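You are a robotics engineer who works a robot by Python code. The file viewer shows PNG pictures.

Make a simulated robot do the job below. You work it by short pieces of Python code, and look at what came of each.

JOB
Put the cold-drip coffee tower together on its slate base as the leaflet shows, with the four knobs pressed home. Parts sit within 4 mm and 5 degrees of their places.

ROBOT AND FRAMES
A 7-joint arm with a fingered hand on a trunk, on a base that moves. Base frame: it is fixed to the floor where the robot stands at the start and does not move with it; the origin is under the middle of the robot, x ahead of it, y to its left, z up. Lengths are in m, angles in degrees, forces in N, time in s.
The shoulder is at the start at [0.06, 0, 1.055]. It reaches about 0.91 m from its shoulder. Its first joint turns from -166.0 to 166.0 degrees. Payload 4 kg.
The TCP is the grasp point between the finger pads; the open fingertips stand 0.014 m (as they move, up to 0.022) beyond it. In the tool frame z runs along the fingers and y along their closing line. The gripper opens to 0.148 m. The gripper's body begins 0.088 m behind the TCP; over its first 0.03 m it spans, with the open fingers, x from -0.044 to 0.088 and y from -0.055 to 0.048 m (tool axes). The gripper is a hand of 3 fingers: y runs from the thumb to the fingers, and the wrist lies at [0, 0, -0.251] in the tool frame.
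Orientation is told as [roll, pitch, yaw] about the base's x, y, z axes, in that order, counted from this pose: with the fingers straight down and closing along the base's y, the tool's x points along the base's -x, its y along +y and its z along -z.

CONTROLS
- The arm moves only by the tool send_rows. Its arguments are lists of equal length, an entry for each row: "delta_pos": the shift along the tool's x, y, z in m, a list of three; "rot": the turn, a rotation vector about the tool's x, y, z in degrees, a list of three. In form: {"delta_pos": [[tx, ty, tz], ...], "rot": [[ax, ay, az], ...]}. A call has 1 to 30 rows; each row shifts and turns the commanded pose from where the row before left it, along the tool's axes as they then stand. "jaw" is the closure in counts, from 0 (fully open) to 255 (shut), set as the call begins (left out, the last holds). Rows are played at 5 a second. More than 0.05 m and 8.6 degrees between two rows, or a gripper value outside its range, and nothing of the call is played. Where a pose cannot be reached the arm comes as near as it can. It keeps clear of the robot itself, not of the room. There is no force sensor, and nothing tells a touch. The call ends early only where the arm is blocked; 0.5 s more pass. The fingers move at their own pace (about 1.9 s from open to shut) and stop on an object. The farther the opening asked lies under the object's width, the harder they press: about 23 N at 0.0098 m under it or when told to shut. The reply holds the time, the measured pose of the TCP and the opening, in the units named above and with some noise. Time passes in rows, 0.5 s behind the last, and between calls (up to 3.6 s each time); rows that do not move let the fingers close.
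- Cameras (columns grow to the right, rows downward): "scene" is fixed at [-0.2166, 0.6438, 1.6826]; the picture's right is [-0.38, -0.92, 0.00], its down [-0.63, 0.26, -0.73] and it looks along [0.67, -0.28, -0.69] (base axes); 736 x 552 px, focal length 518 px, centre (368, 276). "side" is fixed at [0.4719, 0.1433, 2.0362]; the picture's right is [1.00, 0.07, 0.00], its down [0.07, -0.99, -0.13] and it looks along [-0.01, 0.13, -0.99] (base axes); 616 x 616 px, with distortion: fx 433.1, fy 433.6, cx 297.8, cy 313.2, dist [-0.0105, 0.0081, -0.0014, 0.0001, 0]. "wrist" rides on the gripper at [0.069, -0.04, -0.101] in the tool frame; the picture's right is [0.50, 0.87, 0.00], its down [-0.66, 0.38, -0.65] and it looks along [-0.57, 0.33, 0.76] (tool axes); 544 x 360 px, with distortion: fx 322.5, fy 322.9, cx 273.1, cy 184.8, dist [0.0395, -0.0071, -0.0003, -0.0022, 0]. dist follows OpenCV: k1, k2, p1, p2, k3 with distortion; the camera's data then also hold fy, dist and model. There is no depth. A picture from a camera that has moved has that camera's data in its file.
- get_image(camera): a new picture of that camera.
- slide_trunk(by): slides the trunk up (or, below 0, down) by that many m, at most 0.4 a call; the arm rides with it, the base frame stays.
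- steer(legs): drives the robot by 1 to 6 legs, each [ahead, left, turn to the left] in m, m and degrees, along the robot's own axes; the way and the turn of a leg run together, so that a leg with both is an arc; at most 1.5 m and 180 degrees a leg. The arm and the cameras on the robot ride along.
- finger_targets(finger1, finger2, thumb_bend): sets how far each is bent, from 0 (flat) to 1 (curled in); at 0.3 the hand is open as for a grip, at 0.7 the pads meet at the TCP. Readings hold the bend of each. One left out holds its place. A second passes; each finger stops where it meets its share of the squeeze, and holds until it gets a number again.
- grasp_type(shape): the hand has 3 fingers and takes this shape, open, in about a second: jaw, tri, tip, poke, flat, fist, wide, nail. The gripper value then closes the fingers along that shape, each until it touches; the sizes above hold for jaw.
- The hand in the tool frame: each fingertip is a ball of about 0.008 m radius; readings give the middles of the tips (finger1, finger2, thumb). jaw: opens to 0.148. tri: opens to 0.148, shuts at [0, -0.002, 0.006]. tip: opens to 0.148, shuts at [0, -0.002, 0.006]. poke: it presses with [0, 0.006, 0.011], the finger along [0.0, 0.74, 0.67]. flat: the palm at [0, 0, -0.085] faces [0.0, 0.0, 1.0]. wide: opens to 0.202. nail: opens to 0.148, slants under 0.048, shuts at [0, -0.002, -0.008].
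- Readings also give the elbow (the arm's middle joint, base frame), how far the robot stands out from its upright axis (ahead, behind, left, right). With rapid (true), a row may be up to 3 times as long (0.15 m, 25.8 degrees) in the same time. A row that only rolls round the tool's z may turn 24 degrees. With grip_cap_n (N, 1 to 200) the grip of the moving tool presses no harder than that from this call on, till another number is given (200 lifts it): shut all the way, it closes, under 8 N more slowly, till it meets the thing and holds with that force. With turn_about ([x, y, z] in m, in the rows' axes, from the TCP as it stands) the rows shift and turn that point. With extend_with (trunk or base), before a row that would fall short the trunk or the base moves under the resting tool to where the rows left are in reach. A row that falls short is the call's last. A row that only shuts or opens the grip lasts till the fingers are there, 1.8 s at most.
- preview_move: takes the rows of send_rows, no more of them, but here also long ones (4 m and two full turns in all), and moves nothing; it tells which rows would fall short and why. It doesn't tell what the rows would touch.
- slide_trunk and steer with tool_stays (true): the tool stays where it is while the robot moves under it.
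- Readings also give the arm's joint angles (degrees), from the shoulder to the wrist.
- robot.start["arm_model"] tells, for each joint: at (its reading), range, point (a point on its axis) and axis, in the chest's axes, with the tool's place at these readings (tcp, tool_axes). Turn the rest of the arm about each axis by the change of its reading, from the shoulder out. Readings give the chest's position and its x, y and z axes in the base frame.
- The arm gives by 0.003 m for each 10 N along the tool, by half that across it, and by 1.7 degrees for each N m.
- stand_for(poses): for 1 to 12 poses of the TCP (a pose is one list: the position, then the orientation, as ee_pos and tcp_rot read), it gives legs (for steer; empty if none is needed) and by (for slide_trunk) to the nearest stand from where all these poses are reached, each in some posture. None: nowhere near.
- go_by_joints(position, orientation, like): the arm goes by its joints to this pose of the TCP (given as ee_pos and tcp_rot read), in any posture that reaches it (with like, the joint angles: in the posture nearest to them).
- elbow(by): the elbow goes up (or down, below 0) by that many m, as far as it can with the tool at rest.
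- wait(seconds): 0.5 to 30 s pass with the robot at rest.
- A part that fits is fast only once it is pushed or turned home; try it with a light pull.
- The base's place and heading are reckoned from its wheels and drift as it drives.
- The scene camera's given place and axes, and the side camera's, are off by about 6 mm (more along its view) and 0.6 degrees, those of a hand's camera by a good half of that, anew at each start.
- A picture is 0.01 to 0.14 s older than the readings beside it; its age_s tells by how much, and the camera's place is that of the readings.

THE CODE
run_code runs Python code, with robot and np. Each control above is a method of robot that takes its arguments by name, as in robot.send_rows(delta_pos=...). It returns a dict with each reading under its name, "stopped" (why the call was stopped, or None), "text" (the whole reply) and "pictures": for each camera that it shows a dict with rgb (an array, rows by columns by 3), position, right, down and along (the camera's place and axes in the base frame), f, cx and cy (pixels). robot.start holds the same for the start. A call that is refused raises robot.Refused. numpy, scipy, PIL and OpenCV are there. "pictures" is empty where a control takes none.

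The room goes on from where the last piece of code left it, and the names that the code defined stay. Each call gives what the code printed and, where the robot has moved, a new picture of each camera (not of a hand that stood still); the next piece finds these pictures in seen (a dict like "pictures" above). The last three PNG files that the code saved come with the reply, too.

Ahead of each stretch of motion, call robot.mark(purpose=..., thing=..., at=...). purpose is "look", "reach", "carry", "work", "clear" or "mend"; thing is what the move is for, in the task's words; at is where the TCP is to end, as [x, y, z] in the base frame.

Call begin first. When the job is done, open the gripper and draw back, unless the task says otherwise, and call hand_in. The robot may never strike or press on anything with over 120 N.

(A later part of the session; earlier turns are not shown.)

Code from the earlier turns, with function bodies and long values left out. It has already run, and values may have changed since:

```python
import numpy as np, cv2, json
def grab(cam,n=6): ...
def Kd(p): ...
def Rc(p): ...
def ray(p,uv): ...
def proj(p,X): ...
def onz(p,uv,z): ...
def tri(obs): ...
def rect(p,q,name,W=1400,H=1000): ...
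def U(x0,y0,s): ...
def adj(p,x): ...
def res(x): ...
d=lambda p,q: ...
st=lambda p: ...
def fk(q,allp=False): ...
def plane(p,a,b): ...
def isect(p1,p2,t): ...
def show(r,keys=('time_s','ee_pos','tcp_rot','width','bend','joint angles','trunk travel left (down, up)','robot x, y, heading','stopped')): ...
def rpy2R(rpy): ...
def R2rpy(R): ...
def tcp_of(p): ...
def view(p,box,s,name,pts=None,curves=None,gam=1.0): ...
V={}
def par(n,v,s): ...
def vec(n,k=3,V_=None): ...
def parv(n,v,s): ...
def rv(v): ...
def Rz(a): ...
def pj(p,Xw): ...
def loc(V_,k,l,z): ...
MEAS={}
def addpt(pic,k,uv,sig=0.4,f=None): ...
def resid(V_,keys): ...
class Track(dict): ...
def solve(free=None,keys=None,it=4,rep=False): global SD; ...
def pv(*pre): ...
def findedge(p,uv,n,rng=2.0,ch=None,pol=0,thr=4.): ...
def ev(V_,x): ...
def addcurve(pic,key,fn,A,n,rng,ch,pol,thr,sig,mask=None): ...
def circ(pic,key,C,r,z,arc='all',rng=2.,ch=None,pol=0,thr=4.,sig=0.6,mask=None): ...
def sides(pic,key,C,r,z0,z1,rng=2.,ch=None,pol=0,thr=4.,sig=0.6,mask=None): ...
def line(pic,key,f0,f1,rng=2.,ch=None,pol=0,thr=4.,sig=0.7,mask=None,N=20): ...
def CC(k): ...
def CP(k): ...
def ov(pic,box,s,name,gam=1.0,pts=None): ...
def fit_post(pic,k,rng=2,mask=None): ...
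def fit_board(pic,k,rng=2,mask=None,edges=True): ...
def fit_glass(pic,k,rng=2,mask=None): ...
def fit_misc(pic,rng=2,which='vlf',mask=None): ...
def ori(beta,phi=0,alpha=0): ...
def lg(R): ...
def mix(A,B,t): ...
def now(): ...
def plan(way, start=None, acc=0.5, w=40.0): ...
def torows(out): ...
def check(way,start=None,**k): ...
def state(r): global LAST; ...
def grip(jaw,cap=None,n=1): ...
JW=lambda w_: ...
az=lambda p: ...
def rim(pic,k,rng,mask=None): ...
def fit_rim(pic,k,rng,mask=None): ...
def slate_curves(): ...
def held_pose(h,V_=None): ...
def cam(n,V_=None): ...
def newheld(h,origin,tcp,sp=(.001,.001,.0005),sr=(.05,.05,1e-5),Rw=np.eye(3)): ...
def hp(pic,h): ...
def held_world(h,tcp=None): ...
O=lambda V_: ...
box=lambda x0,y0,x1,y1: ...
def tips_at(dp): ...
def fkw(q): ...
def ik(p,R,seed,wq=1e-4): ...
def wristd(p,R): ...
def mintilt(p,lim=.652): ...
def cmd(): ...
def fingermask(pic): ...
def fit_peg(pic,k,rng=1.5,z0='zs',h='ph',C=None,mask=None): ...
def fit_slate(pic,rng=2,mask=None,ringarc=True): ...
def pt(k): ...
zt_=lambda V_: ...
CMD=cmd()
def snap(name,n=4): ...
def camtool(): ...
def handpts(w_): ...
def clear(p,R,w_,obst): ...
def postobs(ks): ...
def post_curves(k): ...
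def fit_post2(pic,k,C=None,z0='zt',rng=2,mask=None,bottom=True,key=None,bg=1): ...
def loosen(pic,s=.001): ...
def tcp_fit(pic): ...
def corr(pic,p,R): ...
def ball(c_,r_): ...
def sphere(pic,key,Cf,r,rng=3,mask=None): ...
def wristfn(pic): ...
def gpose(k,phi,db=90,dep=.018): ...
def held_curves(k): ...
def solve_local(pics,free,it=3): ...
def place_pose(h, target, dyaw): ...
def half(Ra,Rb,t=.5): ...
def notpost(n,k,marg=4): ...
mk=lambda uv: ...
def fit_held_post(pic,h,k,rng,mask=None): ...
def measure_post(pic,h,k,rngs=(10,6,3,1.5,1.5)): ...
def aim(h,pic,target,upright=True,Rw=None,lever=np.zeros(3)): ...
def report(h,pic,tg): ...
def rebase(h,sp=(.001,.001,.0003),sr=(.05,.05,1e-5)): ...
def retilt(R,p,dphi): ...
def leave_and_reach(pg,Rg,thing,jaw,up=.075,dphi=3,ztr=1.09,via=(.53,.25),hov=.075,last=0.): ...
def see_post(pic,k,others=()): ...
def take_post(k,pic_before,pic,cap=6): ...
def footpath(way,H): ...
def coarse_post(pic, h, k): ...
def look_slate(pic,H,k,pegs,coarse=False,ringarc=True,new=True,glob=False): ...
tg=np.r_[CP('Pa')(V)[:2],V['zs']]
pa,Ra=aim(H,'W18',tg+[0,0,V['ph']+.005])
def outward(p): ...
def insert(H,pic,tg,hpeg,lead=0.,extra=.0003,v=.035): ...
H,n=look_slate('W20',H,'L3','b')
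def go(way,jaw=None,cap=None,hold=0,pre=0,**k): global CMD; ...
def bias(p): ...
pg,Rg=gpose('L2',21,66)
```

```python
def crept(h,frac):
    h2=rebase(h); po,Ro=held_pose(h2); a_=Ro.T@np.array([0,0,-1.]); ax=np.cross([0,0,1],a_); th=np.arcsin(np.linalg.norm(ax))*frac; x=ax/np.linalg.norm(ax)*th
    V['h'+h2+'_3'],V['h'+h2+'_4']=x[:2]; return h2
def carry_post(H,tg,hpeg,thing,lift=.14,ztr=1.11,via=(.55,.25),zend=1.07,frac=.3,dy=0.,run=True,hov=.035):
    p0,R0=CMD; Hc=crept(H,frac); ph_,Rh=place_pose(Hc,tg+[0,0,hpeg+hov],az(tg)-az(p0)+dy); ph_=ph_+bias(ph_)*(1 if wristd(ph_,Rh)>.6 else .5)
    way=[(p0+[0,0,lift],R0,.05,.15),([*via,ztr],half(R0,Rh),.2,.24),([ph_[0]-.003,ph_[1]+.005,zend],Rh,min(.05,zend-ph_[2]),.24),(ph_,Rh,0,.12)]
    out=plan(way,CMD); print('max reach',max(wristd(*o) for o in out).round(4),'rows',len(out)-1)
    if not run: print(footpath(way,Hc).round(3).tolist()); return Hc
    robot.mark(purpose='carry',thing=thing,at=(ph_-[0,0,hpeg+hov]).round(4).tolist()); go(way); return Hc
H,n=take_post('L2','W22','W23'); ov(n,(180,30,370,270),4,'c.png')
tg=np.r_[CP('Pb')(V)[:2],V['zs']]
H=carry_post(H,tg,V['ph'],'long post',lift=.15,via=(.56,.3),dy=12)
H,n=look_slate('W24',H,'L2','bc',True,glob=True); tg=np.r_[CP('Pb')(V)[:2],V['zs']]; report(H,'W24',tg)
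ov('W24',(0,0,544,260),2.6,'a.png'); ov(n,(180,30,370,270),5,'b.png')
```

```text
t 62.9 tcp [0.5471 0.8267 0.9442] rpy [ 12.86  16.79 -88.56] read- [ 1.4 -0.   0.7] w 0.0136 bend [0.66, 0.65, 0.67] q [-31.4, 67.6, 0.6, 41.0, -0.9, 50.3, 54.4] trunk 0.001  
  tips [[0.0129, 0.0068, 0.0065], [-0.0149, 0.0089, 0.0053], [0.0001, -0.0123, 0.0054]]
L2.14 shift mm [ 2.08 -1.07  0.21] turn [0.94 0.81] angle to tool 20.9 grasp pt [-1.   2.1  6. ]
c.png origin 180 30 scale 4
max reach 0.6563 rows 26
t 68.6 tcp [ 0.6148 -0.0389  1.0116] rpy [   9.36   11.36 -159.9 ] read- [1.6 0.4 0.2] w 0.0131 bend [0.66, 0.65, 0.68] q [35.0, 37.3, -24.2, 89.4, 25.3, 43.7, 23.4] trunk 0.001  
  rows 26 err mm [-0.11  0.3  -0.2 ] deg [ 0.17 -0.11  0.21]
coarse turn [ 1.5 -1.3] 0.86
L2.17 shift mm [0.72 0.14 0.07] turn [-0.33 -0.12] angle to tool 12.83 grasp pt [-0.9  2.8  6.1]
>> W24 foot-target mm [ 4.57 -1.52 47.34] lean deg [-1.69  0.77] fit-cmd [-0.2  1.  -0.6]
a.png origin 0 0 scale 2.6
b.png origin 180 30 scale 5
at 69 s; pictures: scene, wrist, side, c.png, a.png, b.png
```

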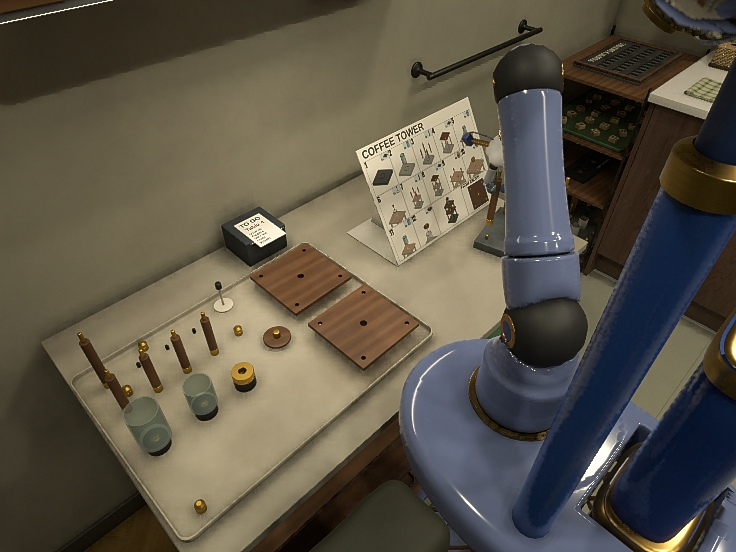

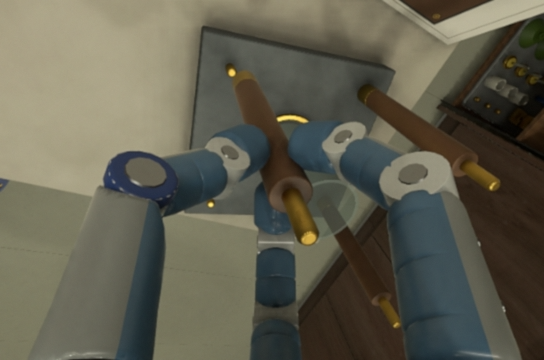

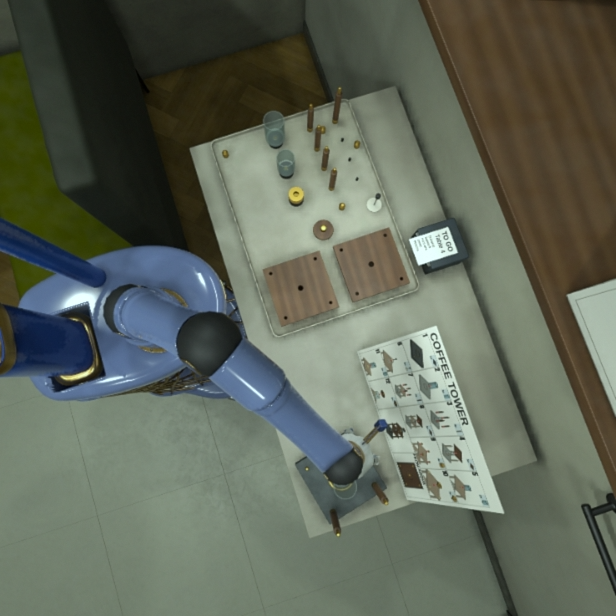

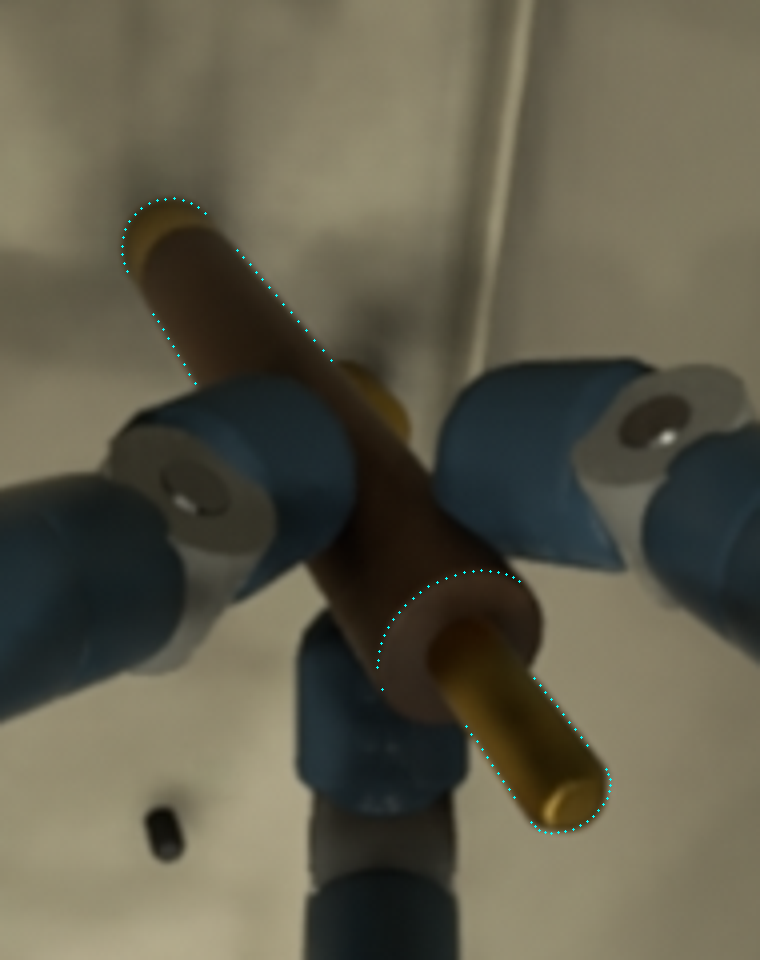

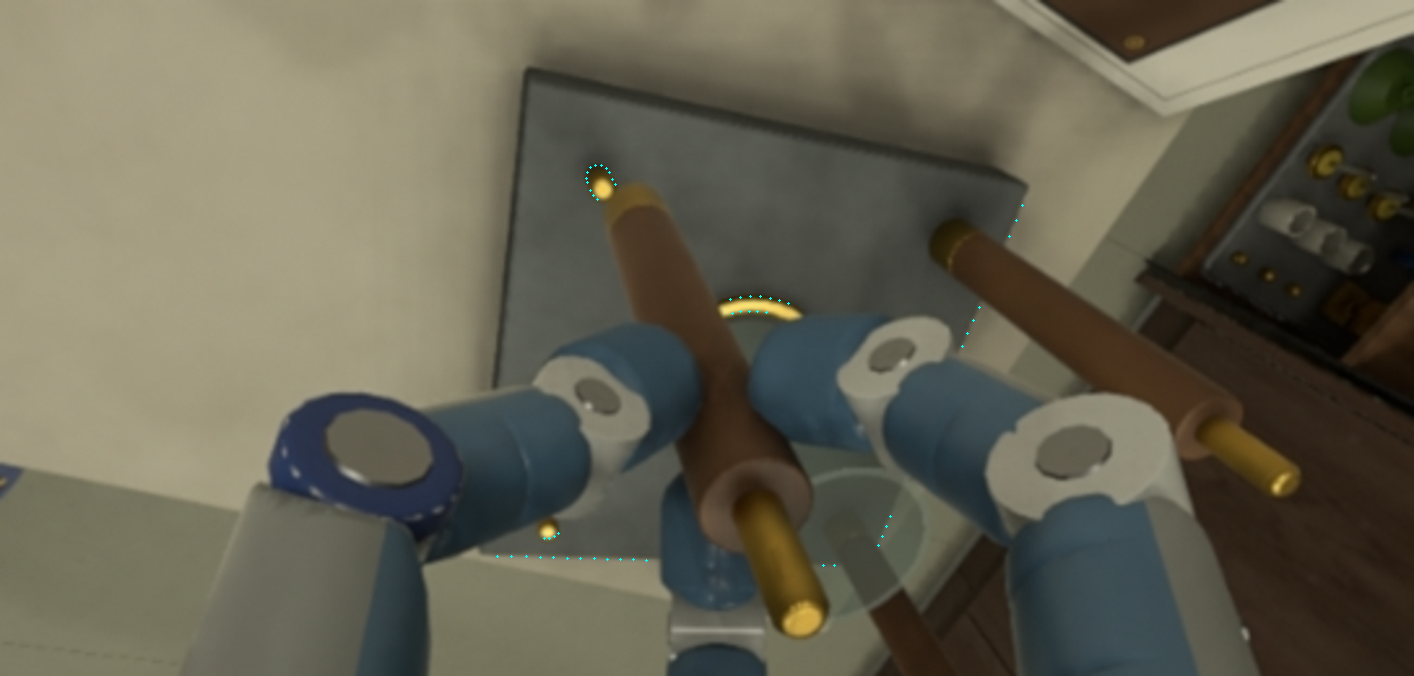

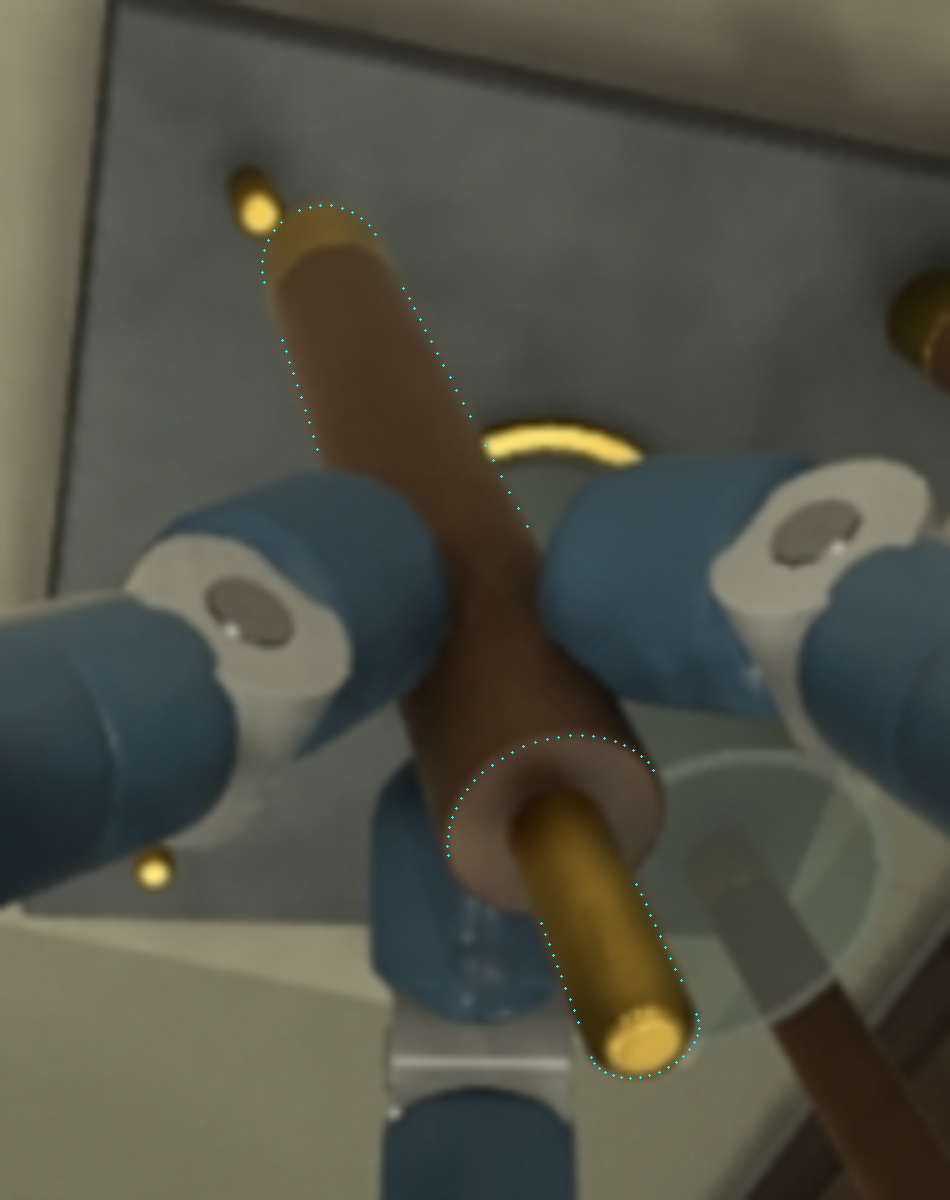

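```python
for k in 'abcd': parv('Lp'+k+'_',CP('P'+k)(V)[:2],.0008)
for e_ in ('ab','bc','cd','da'): par('eb'+e_,0,.001)
def fit_slate(pic,rng=2,mask=None,ringarc=True):
    zr=lambda V_:V_['zs']+V_['ring_h']; p=cam(pic)
    if ringarc: circ(pic,'ro',CC('P'),'ring_o',zr,'all',rng,ch=[0,0,1],pol=1,thr=5,mask=mask,sig=1.5); circ(pic,'ri',CC('P'),'ring_i',zr,'all',rng,ch=[1,0,-.7],pol=1,thr=6,mask=mask,sig=1.5)
    for e_ in ('ab','bc','cd','da'):
        f0,f1=pt('C'+e_[0]),pt('C'+e_[1]); mid=(f0(V)+f1(V))[0]/2; out=mid-np.r_[CC('P')(V),mid[2]]; out/=np.linalg.norm(out); c_=(p['position']-mid)@out/np.linalg.norm(p['position']-mid)
        if c_<-.03: line(pic,'C'+e_,f0,f1,rng,ch=[.5,.5,0],thr=8,mask=mask,N=30)
        elif c_>0:
            sh=lambda f,e_=e_,out=out:(lambda V_:f(V_)-[0,0,V_['sth']]+out*V_['eb'+e_])
            line(pic,'Cb'+e_,sh(f0),sh(f1),rng,ch=[.5,.5,0],thr=10,mask=mask,N=30)
def fit_placed(pic,ks,rng,mask,pre='Lp',z0='zs'):
    for k_ in ks: fit_post2(pic,pre+k_,z0=z0,rng=min(rng,3),mask=mask)
def look_slate(pic,H,k,pegs,coarse=False,ringarc=True,new=True,glob=False,placed=''):
    if new:
        snap(pic); loosen(pic)
        if coarse: H=coarse_post(pic,H,k)
        H,n=measure_post(pic,H,k,(5,3,1.5,1.5))
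    n=pic+'@'+H; fm=fingermask(pic); npm=notpost(n,k,2); mk=lambda uv:fm(uv)&npm(uv)
    for rr in (4,2,1.5):
        fit_slate(pic,rr,mk,ringarc=ringarc)
        for k_ in pegs: fit_peg(pic,k_,min(rr,3),mask=mk)
        fit_placed(pic,placed,rr,mk)
        solve_local([pic],['n'+pic]+(['Lp','eb'] if glob else []))
    if glob: solve(it=2,keys=[k_ for k_ in MEAS if '@' not in k_[0]])
    return H,n
H,n=look_slate('W24',H,'L2','bc',new=False,glob=True,placed='ad'); tg=np.r_[CP('Pb')(V)[:2],V['zs']]; report(H,'W24',tg); pv('P_','zs','Lp','eb'); print([CP('P'+k)(V) for k in 'ad'])
pa,Ra=aim(H,'W24',tg+[0,0,V['ph']+.005]-outward(tg)*.0012)
go([(pa+[0,0,.012],Ra,.008,.08),(pa,Ra,0,.05)])
H,n=look_slate('W25',H,'L2','c',placed='ad'); report(H,'W25',tg)
ov('W25',(120,0,544,300),3.2,'a.png'); ov(n,(180,30,370,270),5,'b.png')
```

```text
>> W24 foot-target mm [ 4.59 -1.46 47.43] lean deg [-1.67  0.78] fit-cmd [-0.1  1.2 -0.6]
P_ 0=0.5996(0.3) 1=-0.1345(0.3) 2=0.6145(0.9)
zs =0.8437(0.6)
Lp a_0=0.6912(0.3) a_1=-0.1509(0.4) b_0=0.6155(0.0) b_1=-0.0426(0.0) c_0=0.5076(0.0) c_1=-0.1187(0.0) d_0=0.5844(0.3) d_1=-0.2270(0.6)
eb ab=0.0002(0.2) bc=0.0002(0.2) cd=0.0000(0.0) da=0.0000(0.0)
[array([ 0.6917, -0.1504,  0.8556]), array([ 0.5837, -0.2266,  0.8556])]
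t 69.7 tcp [ 0.6134 -0.0391  0.9815] rpy [   8.07    9.91 -160.05] read- [ 0.5  0.  -1.9] w 0.0131 bend [0.66, 0.65, 0.68] q [35.9, 40.6, -23.2, 89.0, 26.0, 42.6, 22.8] trunk 0.001  
  rows 3 err mm [ 0.62 -0.37  0.09] deg [0.09 0.01 0.29]
L2.18 shift mm [-0.29  0.18 -0.01] turn [ 0.12 -0.04] angle to tool 12.71 grasp pt [-0.7  2.6  6. ]
>> W25 foot-target mm [-0.57  0.24 17.41] lean deg [-0.02  0.09] fit-cmd [ 0.2  0.7 -0.1]
a.png origin 120 0 scale 3.2
b.png origin 180 30 scale 5
at 70 s; pictures: scene, wrist, side, a.png, b.png
```

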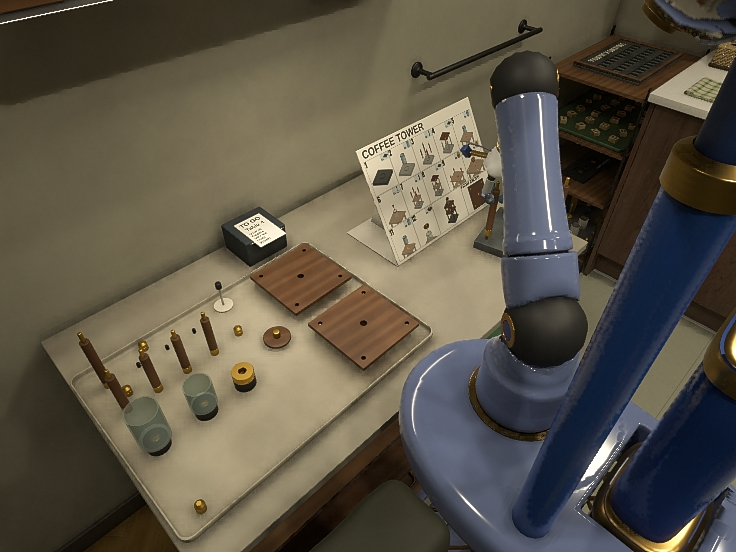

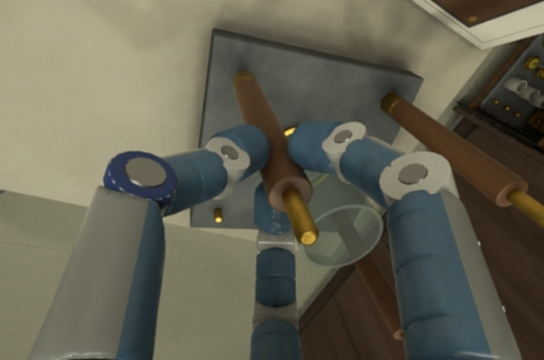

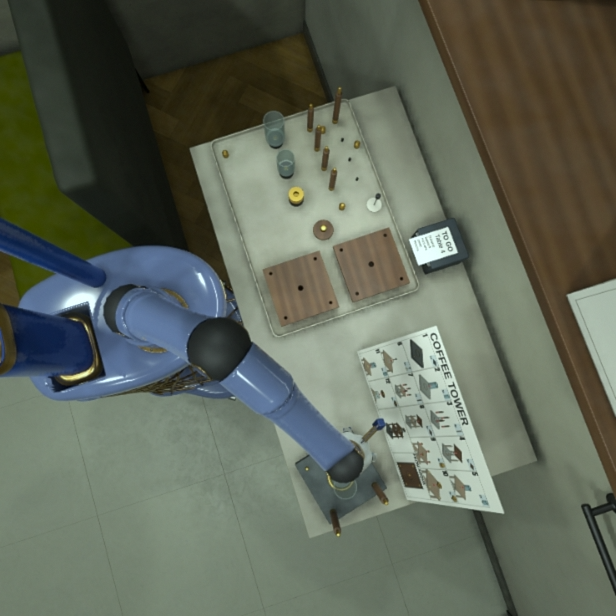

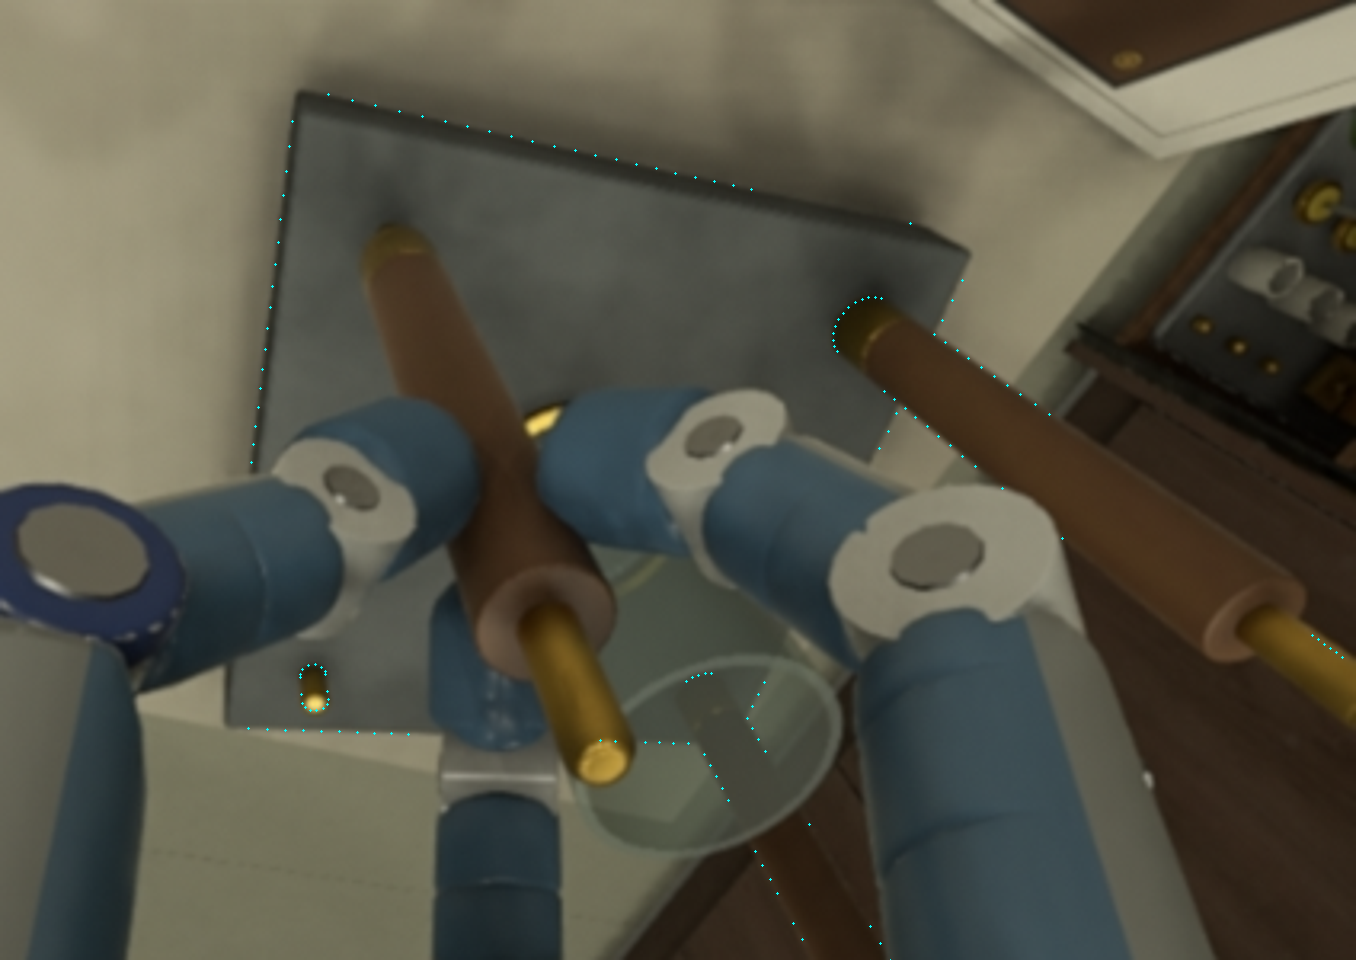

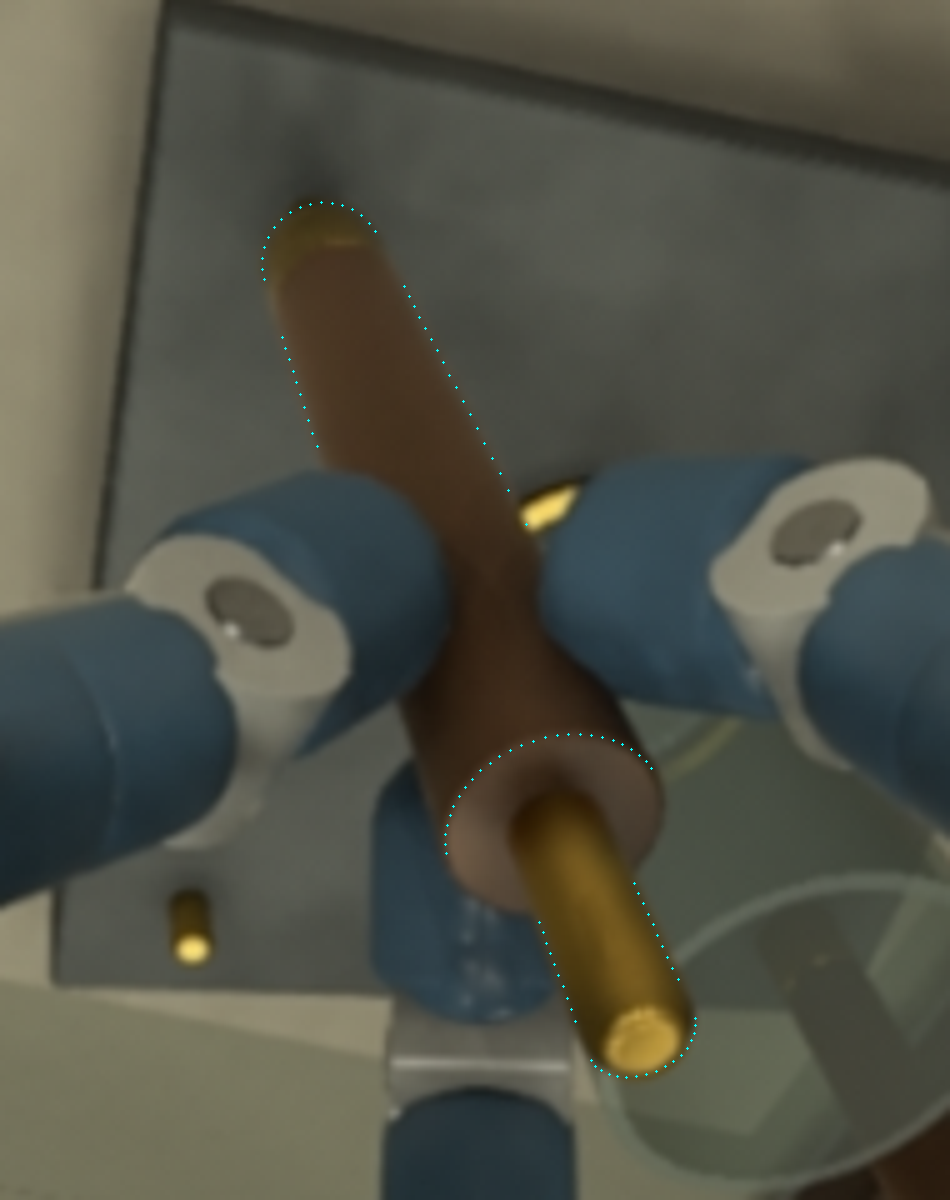

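```python
insert(H,'W25',tg,V['ph'],.0002,extra=-.0004)
H,n=look_slate('W26',H,'L2','c',placed='ad'); report(H,'W26',tg)
ov(n,(180,30,370,270),4,'b.png')
```

```text
t 70.8 tcp [ 0.6118 -0.0395  0.965 ] rpy [   8.13    9.95 -160.06] read- [ 2.  -0.6  1.3] w 0.0134 bend [0.66, 0.65, 0.68] q [36.4, 42.0, -22.4, 89.5, 26.8, 40.6, 22.1] trunk 0.001  
  rows 3 err mm [-1.38 -0.6   0.62] deg [ 0.05 -0.04  0.28]
L2.19 shift mm [ 0.35 -0.09  0.3 ] turn [0.21 0.1 ] angle to tool 12.61 grasp pt [-0.7  2.9  5.7]
>> W26 foot-target mm [-0.35  0.11  1.4 ] lean deg [-0.28 -0.05] fit-cmd [-0.5  0.8  0.6]
b.png origin 180 30 scale 4
at 71 s; pictures: scene, wrist, side, b.png
```

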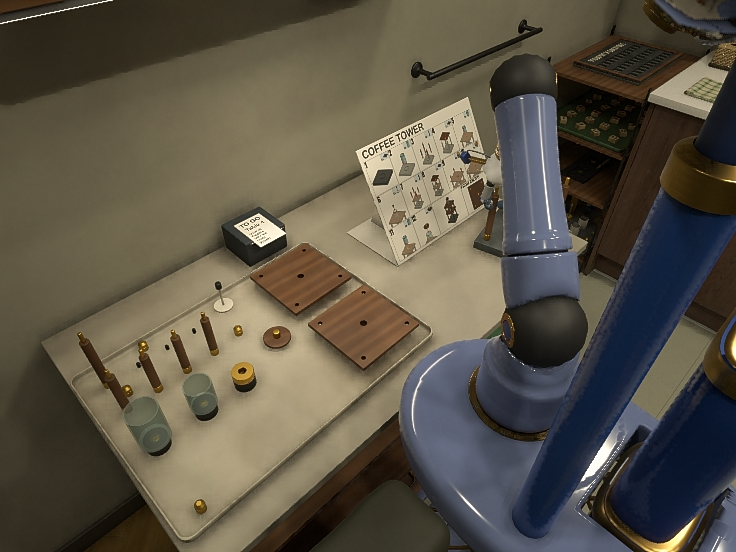

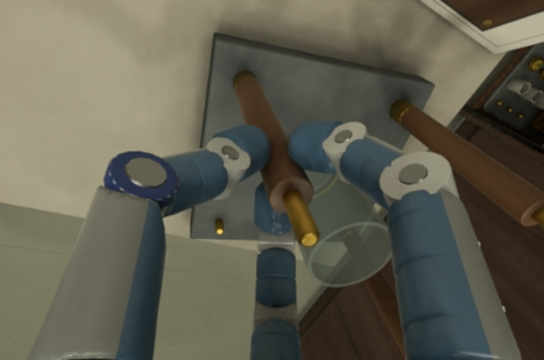

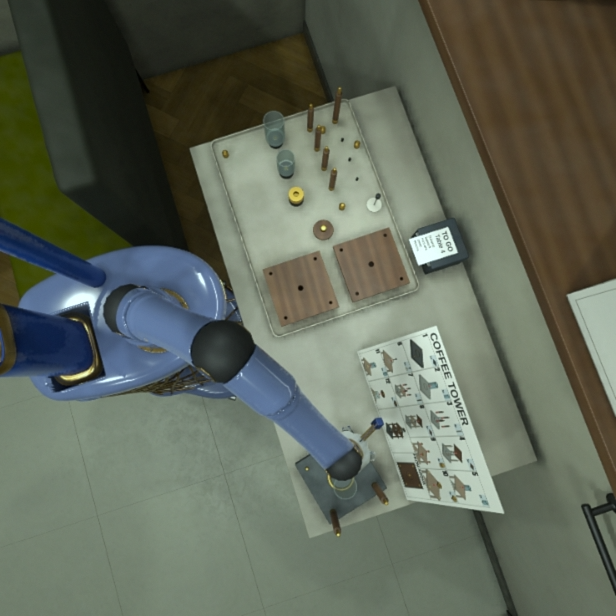

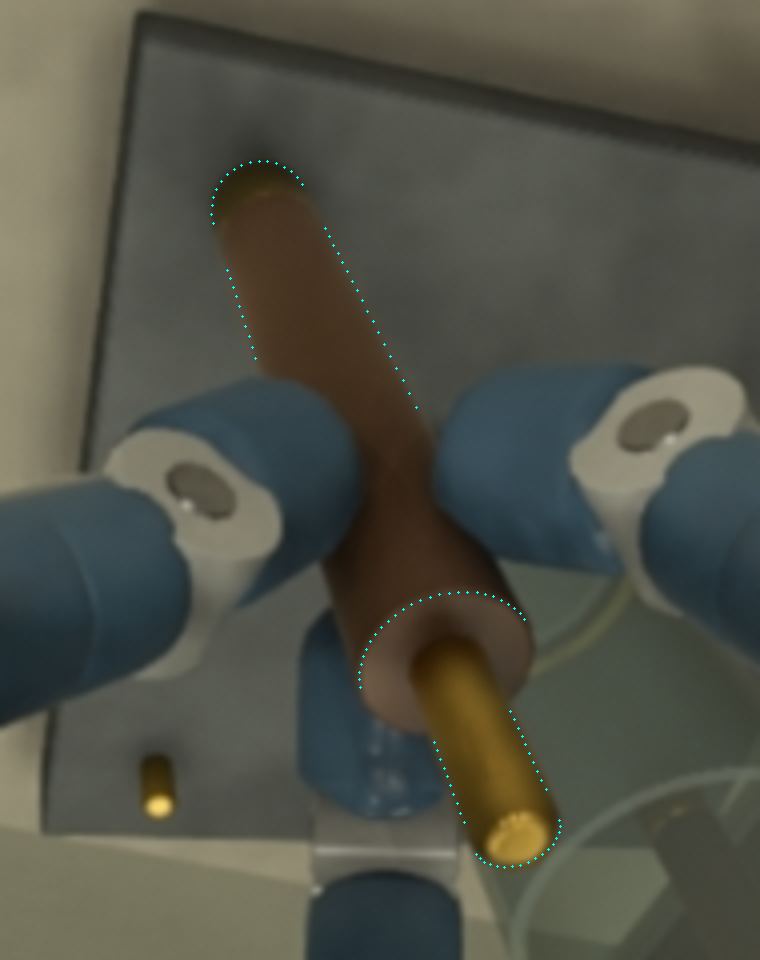

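```python
def leave_and_reach(pg,Rg,thing,jaw,w_=.042,obst={},up=.075,dphi=3,ztr=1.09,via=(.53,.25),hov=.075,last=0.,run=True,vend=.1):
    p0,R0=CMD; R1=retilt(R0,p0,dphi); tgt=pg+bias(pg)*(1 if wristd(pg,Rg)>.6 else .4)+[0,0,last]
    way=[(p0+[0,0,up+.03],R1,.035,.15),([*via,ztr],half(R1,Rg),.2,.24),(tgt+[0,0,hov+.03],Rg,.035,.24),(tgt,Rg,0,vend)]
    out=plan(way,CMD); dense=[mix(out[i],out[i+1],t) for i in range(len(out)-1) for t in (0,.25,.5,.75)]+[out[-1]]
    cl={}
    for o in dense:
        for k_,v in clear(*o,w_,obst).items(): cl[k_]=min(cl.get(k_,999),v)
    print('max reach',max(wristd(*o) for o in out).round(4),'rows',len(out)-1,sorted(cl.items(),key=lambda x:x[1])[:5])
    assert not cl or min(cl.values())>3
    if not run: return
    robot.mark(purpose='reach',thing=thing,at=pg.round(4).tolist())
    return go(way,jaw=jaw)
def placedobs(ks,z0=None,h='Lh'):
    o={}; z0=z0 or V['zs']
    for k in ks: o['p'+k]=(CP('P'+k)(V)[:2],.0087,z0+V[h]); o['pt'+k]=(CP('P'+k)(V)[:2],.004,z0+V[h]+V['th'])
    return o
robot.mark(purpose='clear',thing='long post',at=(CMD[0]+[0,0,.08]).round(4).tolist())
grip(JW(.042))
pg,Rg=gpose('L1',29,112,dep=.019)
leave_and_reach(pg,Rg,'long post',None,obst={**postobs(['L1','S4','S3','S2','S1']),**placedobs('abd')},dphi=0,via=(.54,.3),ztr=1.08,hov=.07)
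see_post('W27','L1')
pg,Rg=gpose('L1',29,112,dep=.019); print((tcp_fit('W27')[0]-pg)*1000,(tcp_fit('W27')[0]-CMD[0])*1000); pv('cW','Lh','th','zt')
ov('W27',(100,0,450,300),4,'a.png')
```

```text
t 72.3 tcp [ 0.6122 -0.0383  0.9646] rpy [   8.08   10.02 -160.18] read- [ 1.8 -2.5 -1.3] w 0.0428 bend [0.59, 0.59, 0.58] q [36.5, 42.2, -22.3, 89.6, 26.8, 40.5, 22.0] trunk 0.001  
  tips [[0.0247, 0.0155, 0.0066], [-0.0249, 0.0154, 0.0059], [-0.0005, -0.0288, 0.0056]]
max reach 0.6507 rows 29 [('L1', 7.5), ('pb', 10.1), ('L1t', 12.0), ('ptb', 14.8), ('S2t', 21.6)]
t 78.5 tcp [0.5231 0.8863 0.942 ] rpy [ 28.8    3.78 -39.46] read- [1.  1.1 1.1] w 0.0419 bend [0.59, 0.59, 0.58] q [-33.3, 70.6, 8.1, 38.3, -10.4, 42.5, 12.3] trunk 0.001  
  rows 29 err mm [-0.82 -0.46 -1.57] deg [-0.03 -0.09 -0.2 ]
[ 0.2353  1.3205 -1.3507] [-1.1936 -0.6736 -2.0282]
cW 0=-0.0016(0.2) 1=-0.0013(0.2) 2=-0.0052(0.3) 3=-0.0017(0.4) 4=-0.0043(0.6) 5=0.0049(0.6)
Lh =0.1328(0.2)
th =0.0242(0.1)
zt =0.8242(0.3)
a.png origin 100 0 scale 4
at 79 s; pictures: scene, wrist, side, a.png
```

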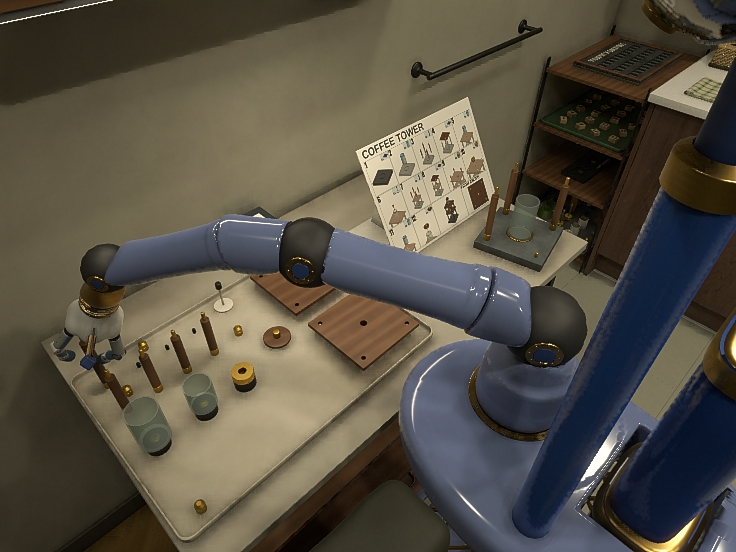

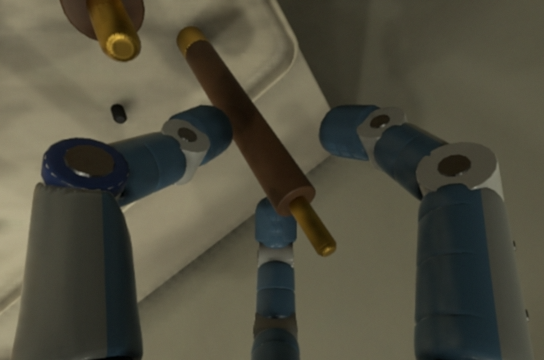

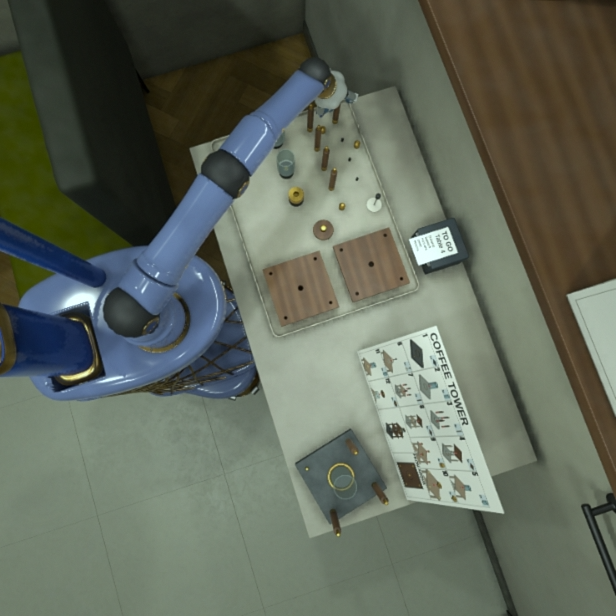

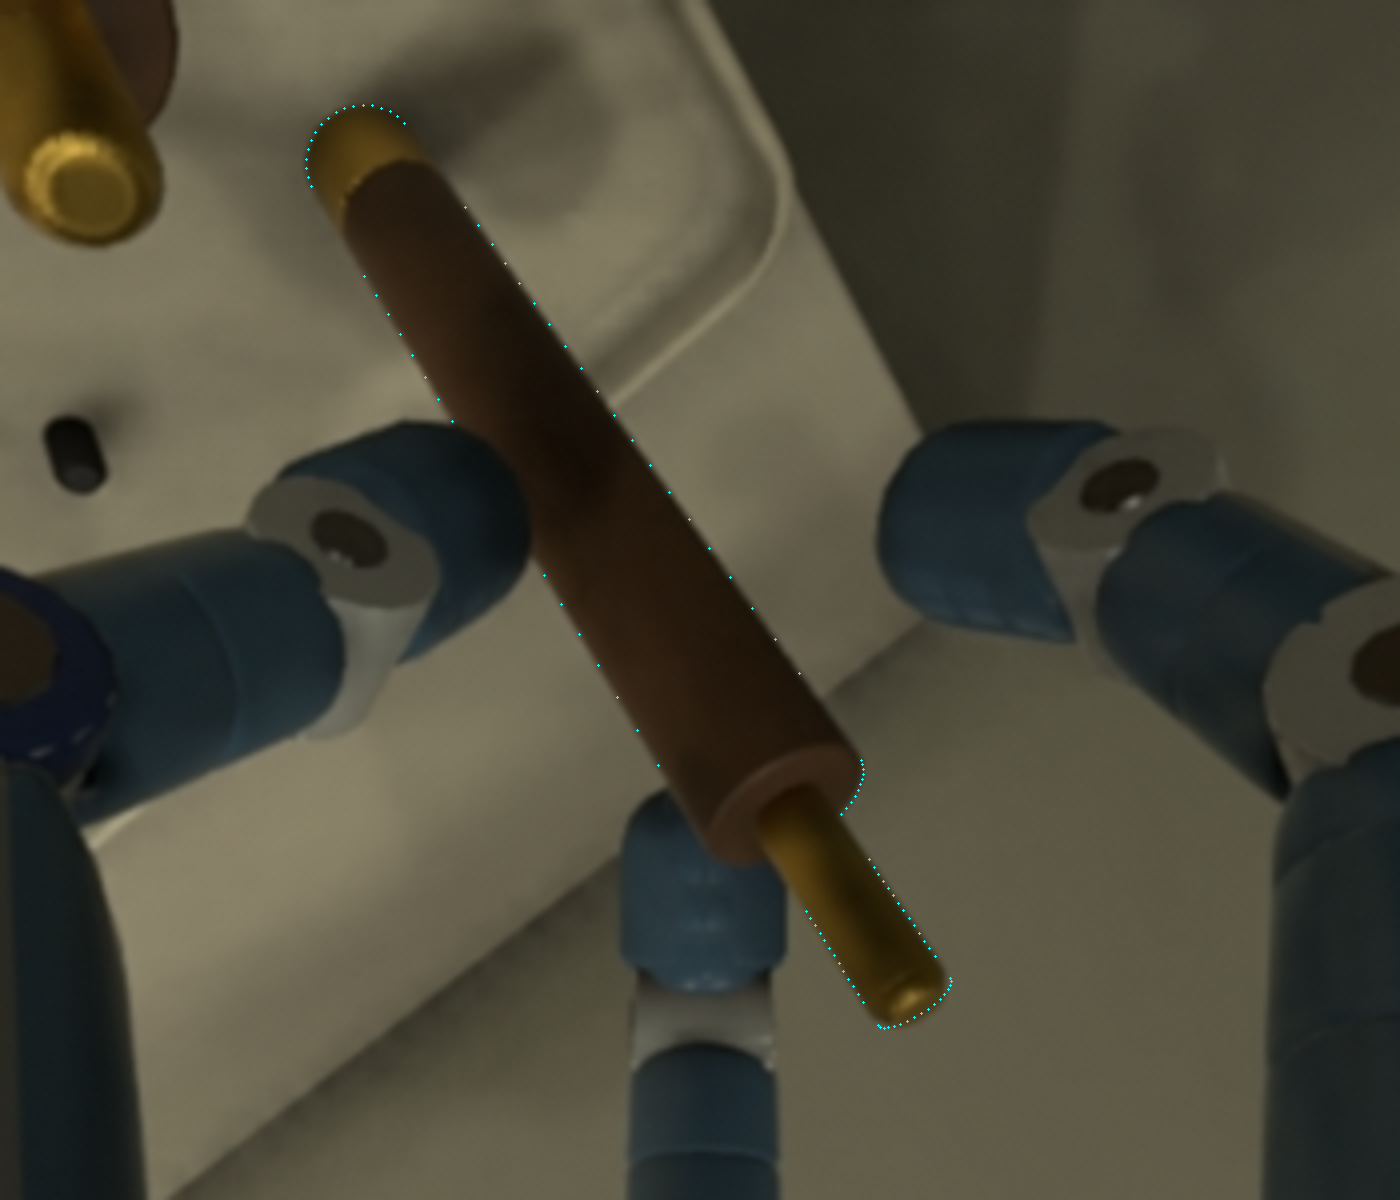

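```python
H,n=take_post('L1','W27','W28'); ov(n,(160,20,370,280),4,'c.png')
tg=np.r_[CP('Pc')(V)[:2],V['zs']]
p0,R0=CMD; Hc=crept(H,.42); ph_,Rh=place_pose(Hc,tg+[0,0,V['ph']+.035],az(tg)-az(p0)-10); ph_=ph_+bias(ph_)*.3
way=[(p0+[0,0,.07],R0,.04,.15),([.60,.68,1.09],half(R0,Rh,.15),.08,.24),([.52,.2,1.08],half(R0,Rh,.65),.2,.24),([ph_[0],ph_[1]+.005,1.06],Rh,.045,.24),(ph_,Rh,0,.12)]
out=plan(way,CMD); print(max(wristd(*o) for o in out),len(out)); print(footpath(way,H)[:10].round(3).tolist())
assert max(wristd(*o) for o in out)<.659
robot.mark(purpose='carry',thing='long post',at=(ph_-[0,0,.047]).round(4).tolist()); go(way)
H,n=look_slate('W29',Hc,'L1','c',True,glob=True,placed='d'); tg=np.r_[CP('Pc')(V)[:2],V['zs']]; report(H,'W29',tg)
ov('W29',(0,0,544,260),2.6,'a.png'); ov(n,(160,10,370,280),4,'b.png')
```

```text
t 80.0 tcp [0.523  0.8862 0.9421] rpy [ 28.76   3.81 -39.45] read- [0.9 1.1 1.2] w 0.0151 bend [0.66, 0.66, 0.65] q [-33.3, 70.6, 8.1, 38.3, -10.4, 42.6, 12.3] trunk 0.001  
  tips [[0.0138, 0.0082, 0.0069], [-0.0125, 0.0073, 0.0066], [-0.0007, -0.0171, 0.0062]]
L1.20 shift mm [-0.61  1.03  0.27] turn [-0.15 -0.66] angle to tool 28.78 grasp pt [1.1 0.4 6. ]
c.png origin 160 20 scale 4
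0.6477342783171282 28
[[0.526, 0.89, 0.827], [0.526, 0.89, 0.839], [0.526, 0.889, 0.867], [0.532, 0.873, 0.898], [0.545, 0.835, 0.917], [0.56, 0.793, 0.932], [0.574, 0.752, 0.947], [0.585, 0.708, 0.96], [0.589, 0.663, 0.969], [0.585, 0.616, 0.971]]
t 85.9 tcp [ 0.5057 -0.1193  1.0093] rpy [  16.32    2.48 -149.85] read- [ 0.9  0.5 -0.7] w 0.0156 bend [0.67, 0.67, 0.65] q [40.9, 31.1, -28.2, 102.5, 20.3, 34.6, 3.4] trunk 0.001  
  rows 27 err mm [-0.4  -0.89  0.25] deg [ 0.08  0.19 -0.01]
coarse turn [ 6.4 -4.8] 0.99
L1.23 shift mm [-0.68 -0.2  -0.02] turn [-0.06 -0.51] angle to tool 8.6 grasp pt [ 1.5 -0.1  5.9]
>> W29 foot-target mm [  7.35 -13.    47.98] lean deg [-3.97  7.  ] fit-cmd [-0.9  0.4 -0.6]
a.png origin 0 0 scale 2.6
b.png origin 160 10 scale 4
at 86 s; pictures: scene, wrist, side, c.png, a.png, b.png
```

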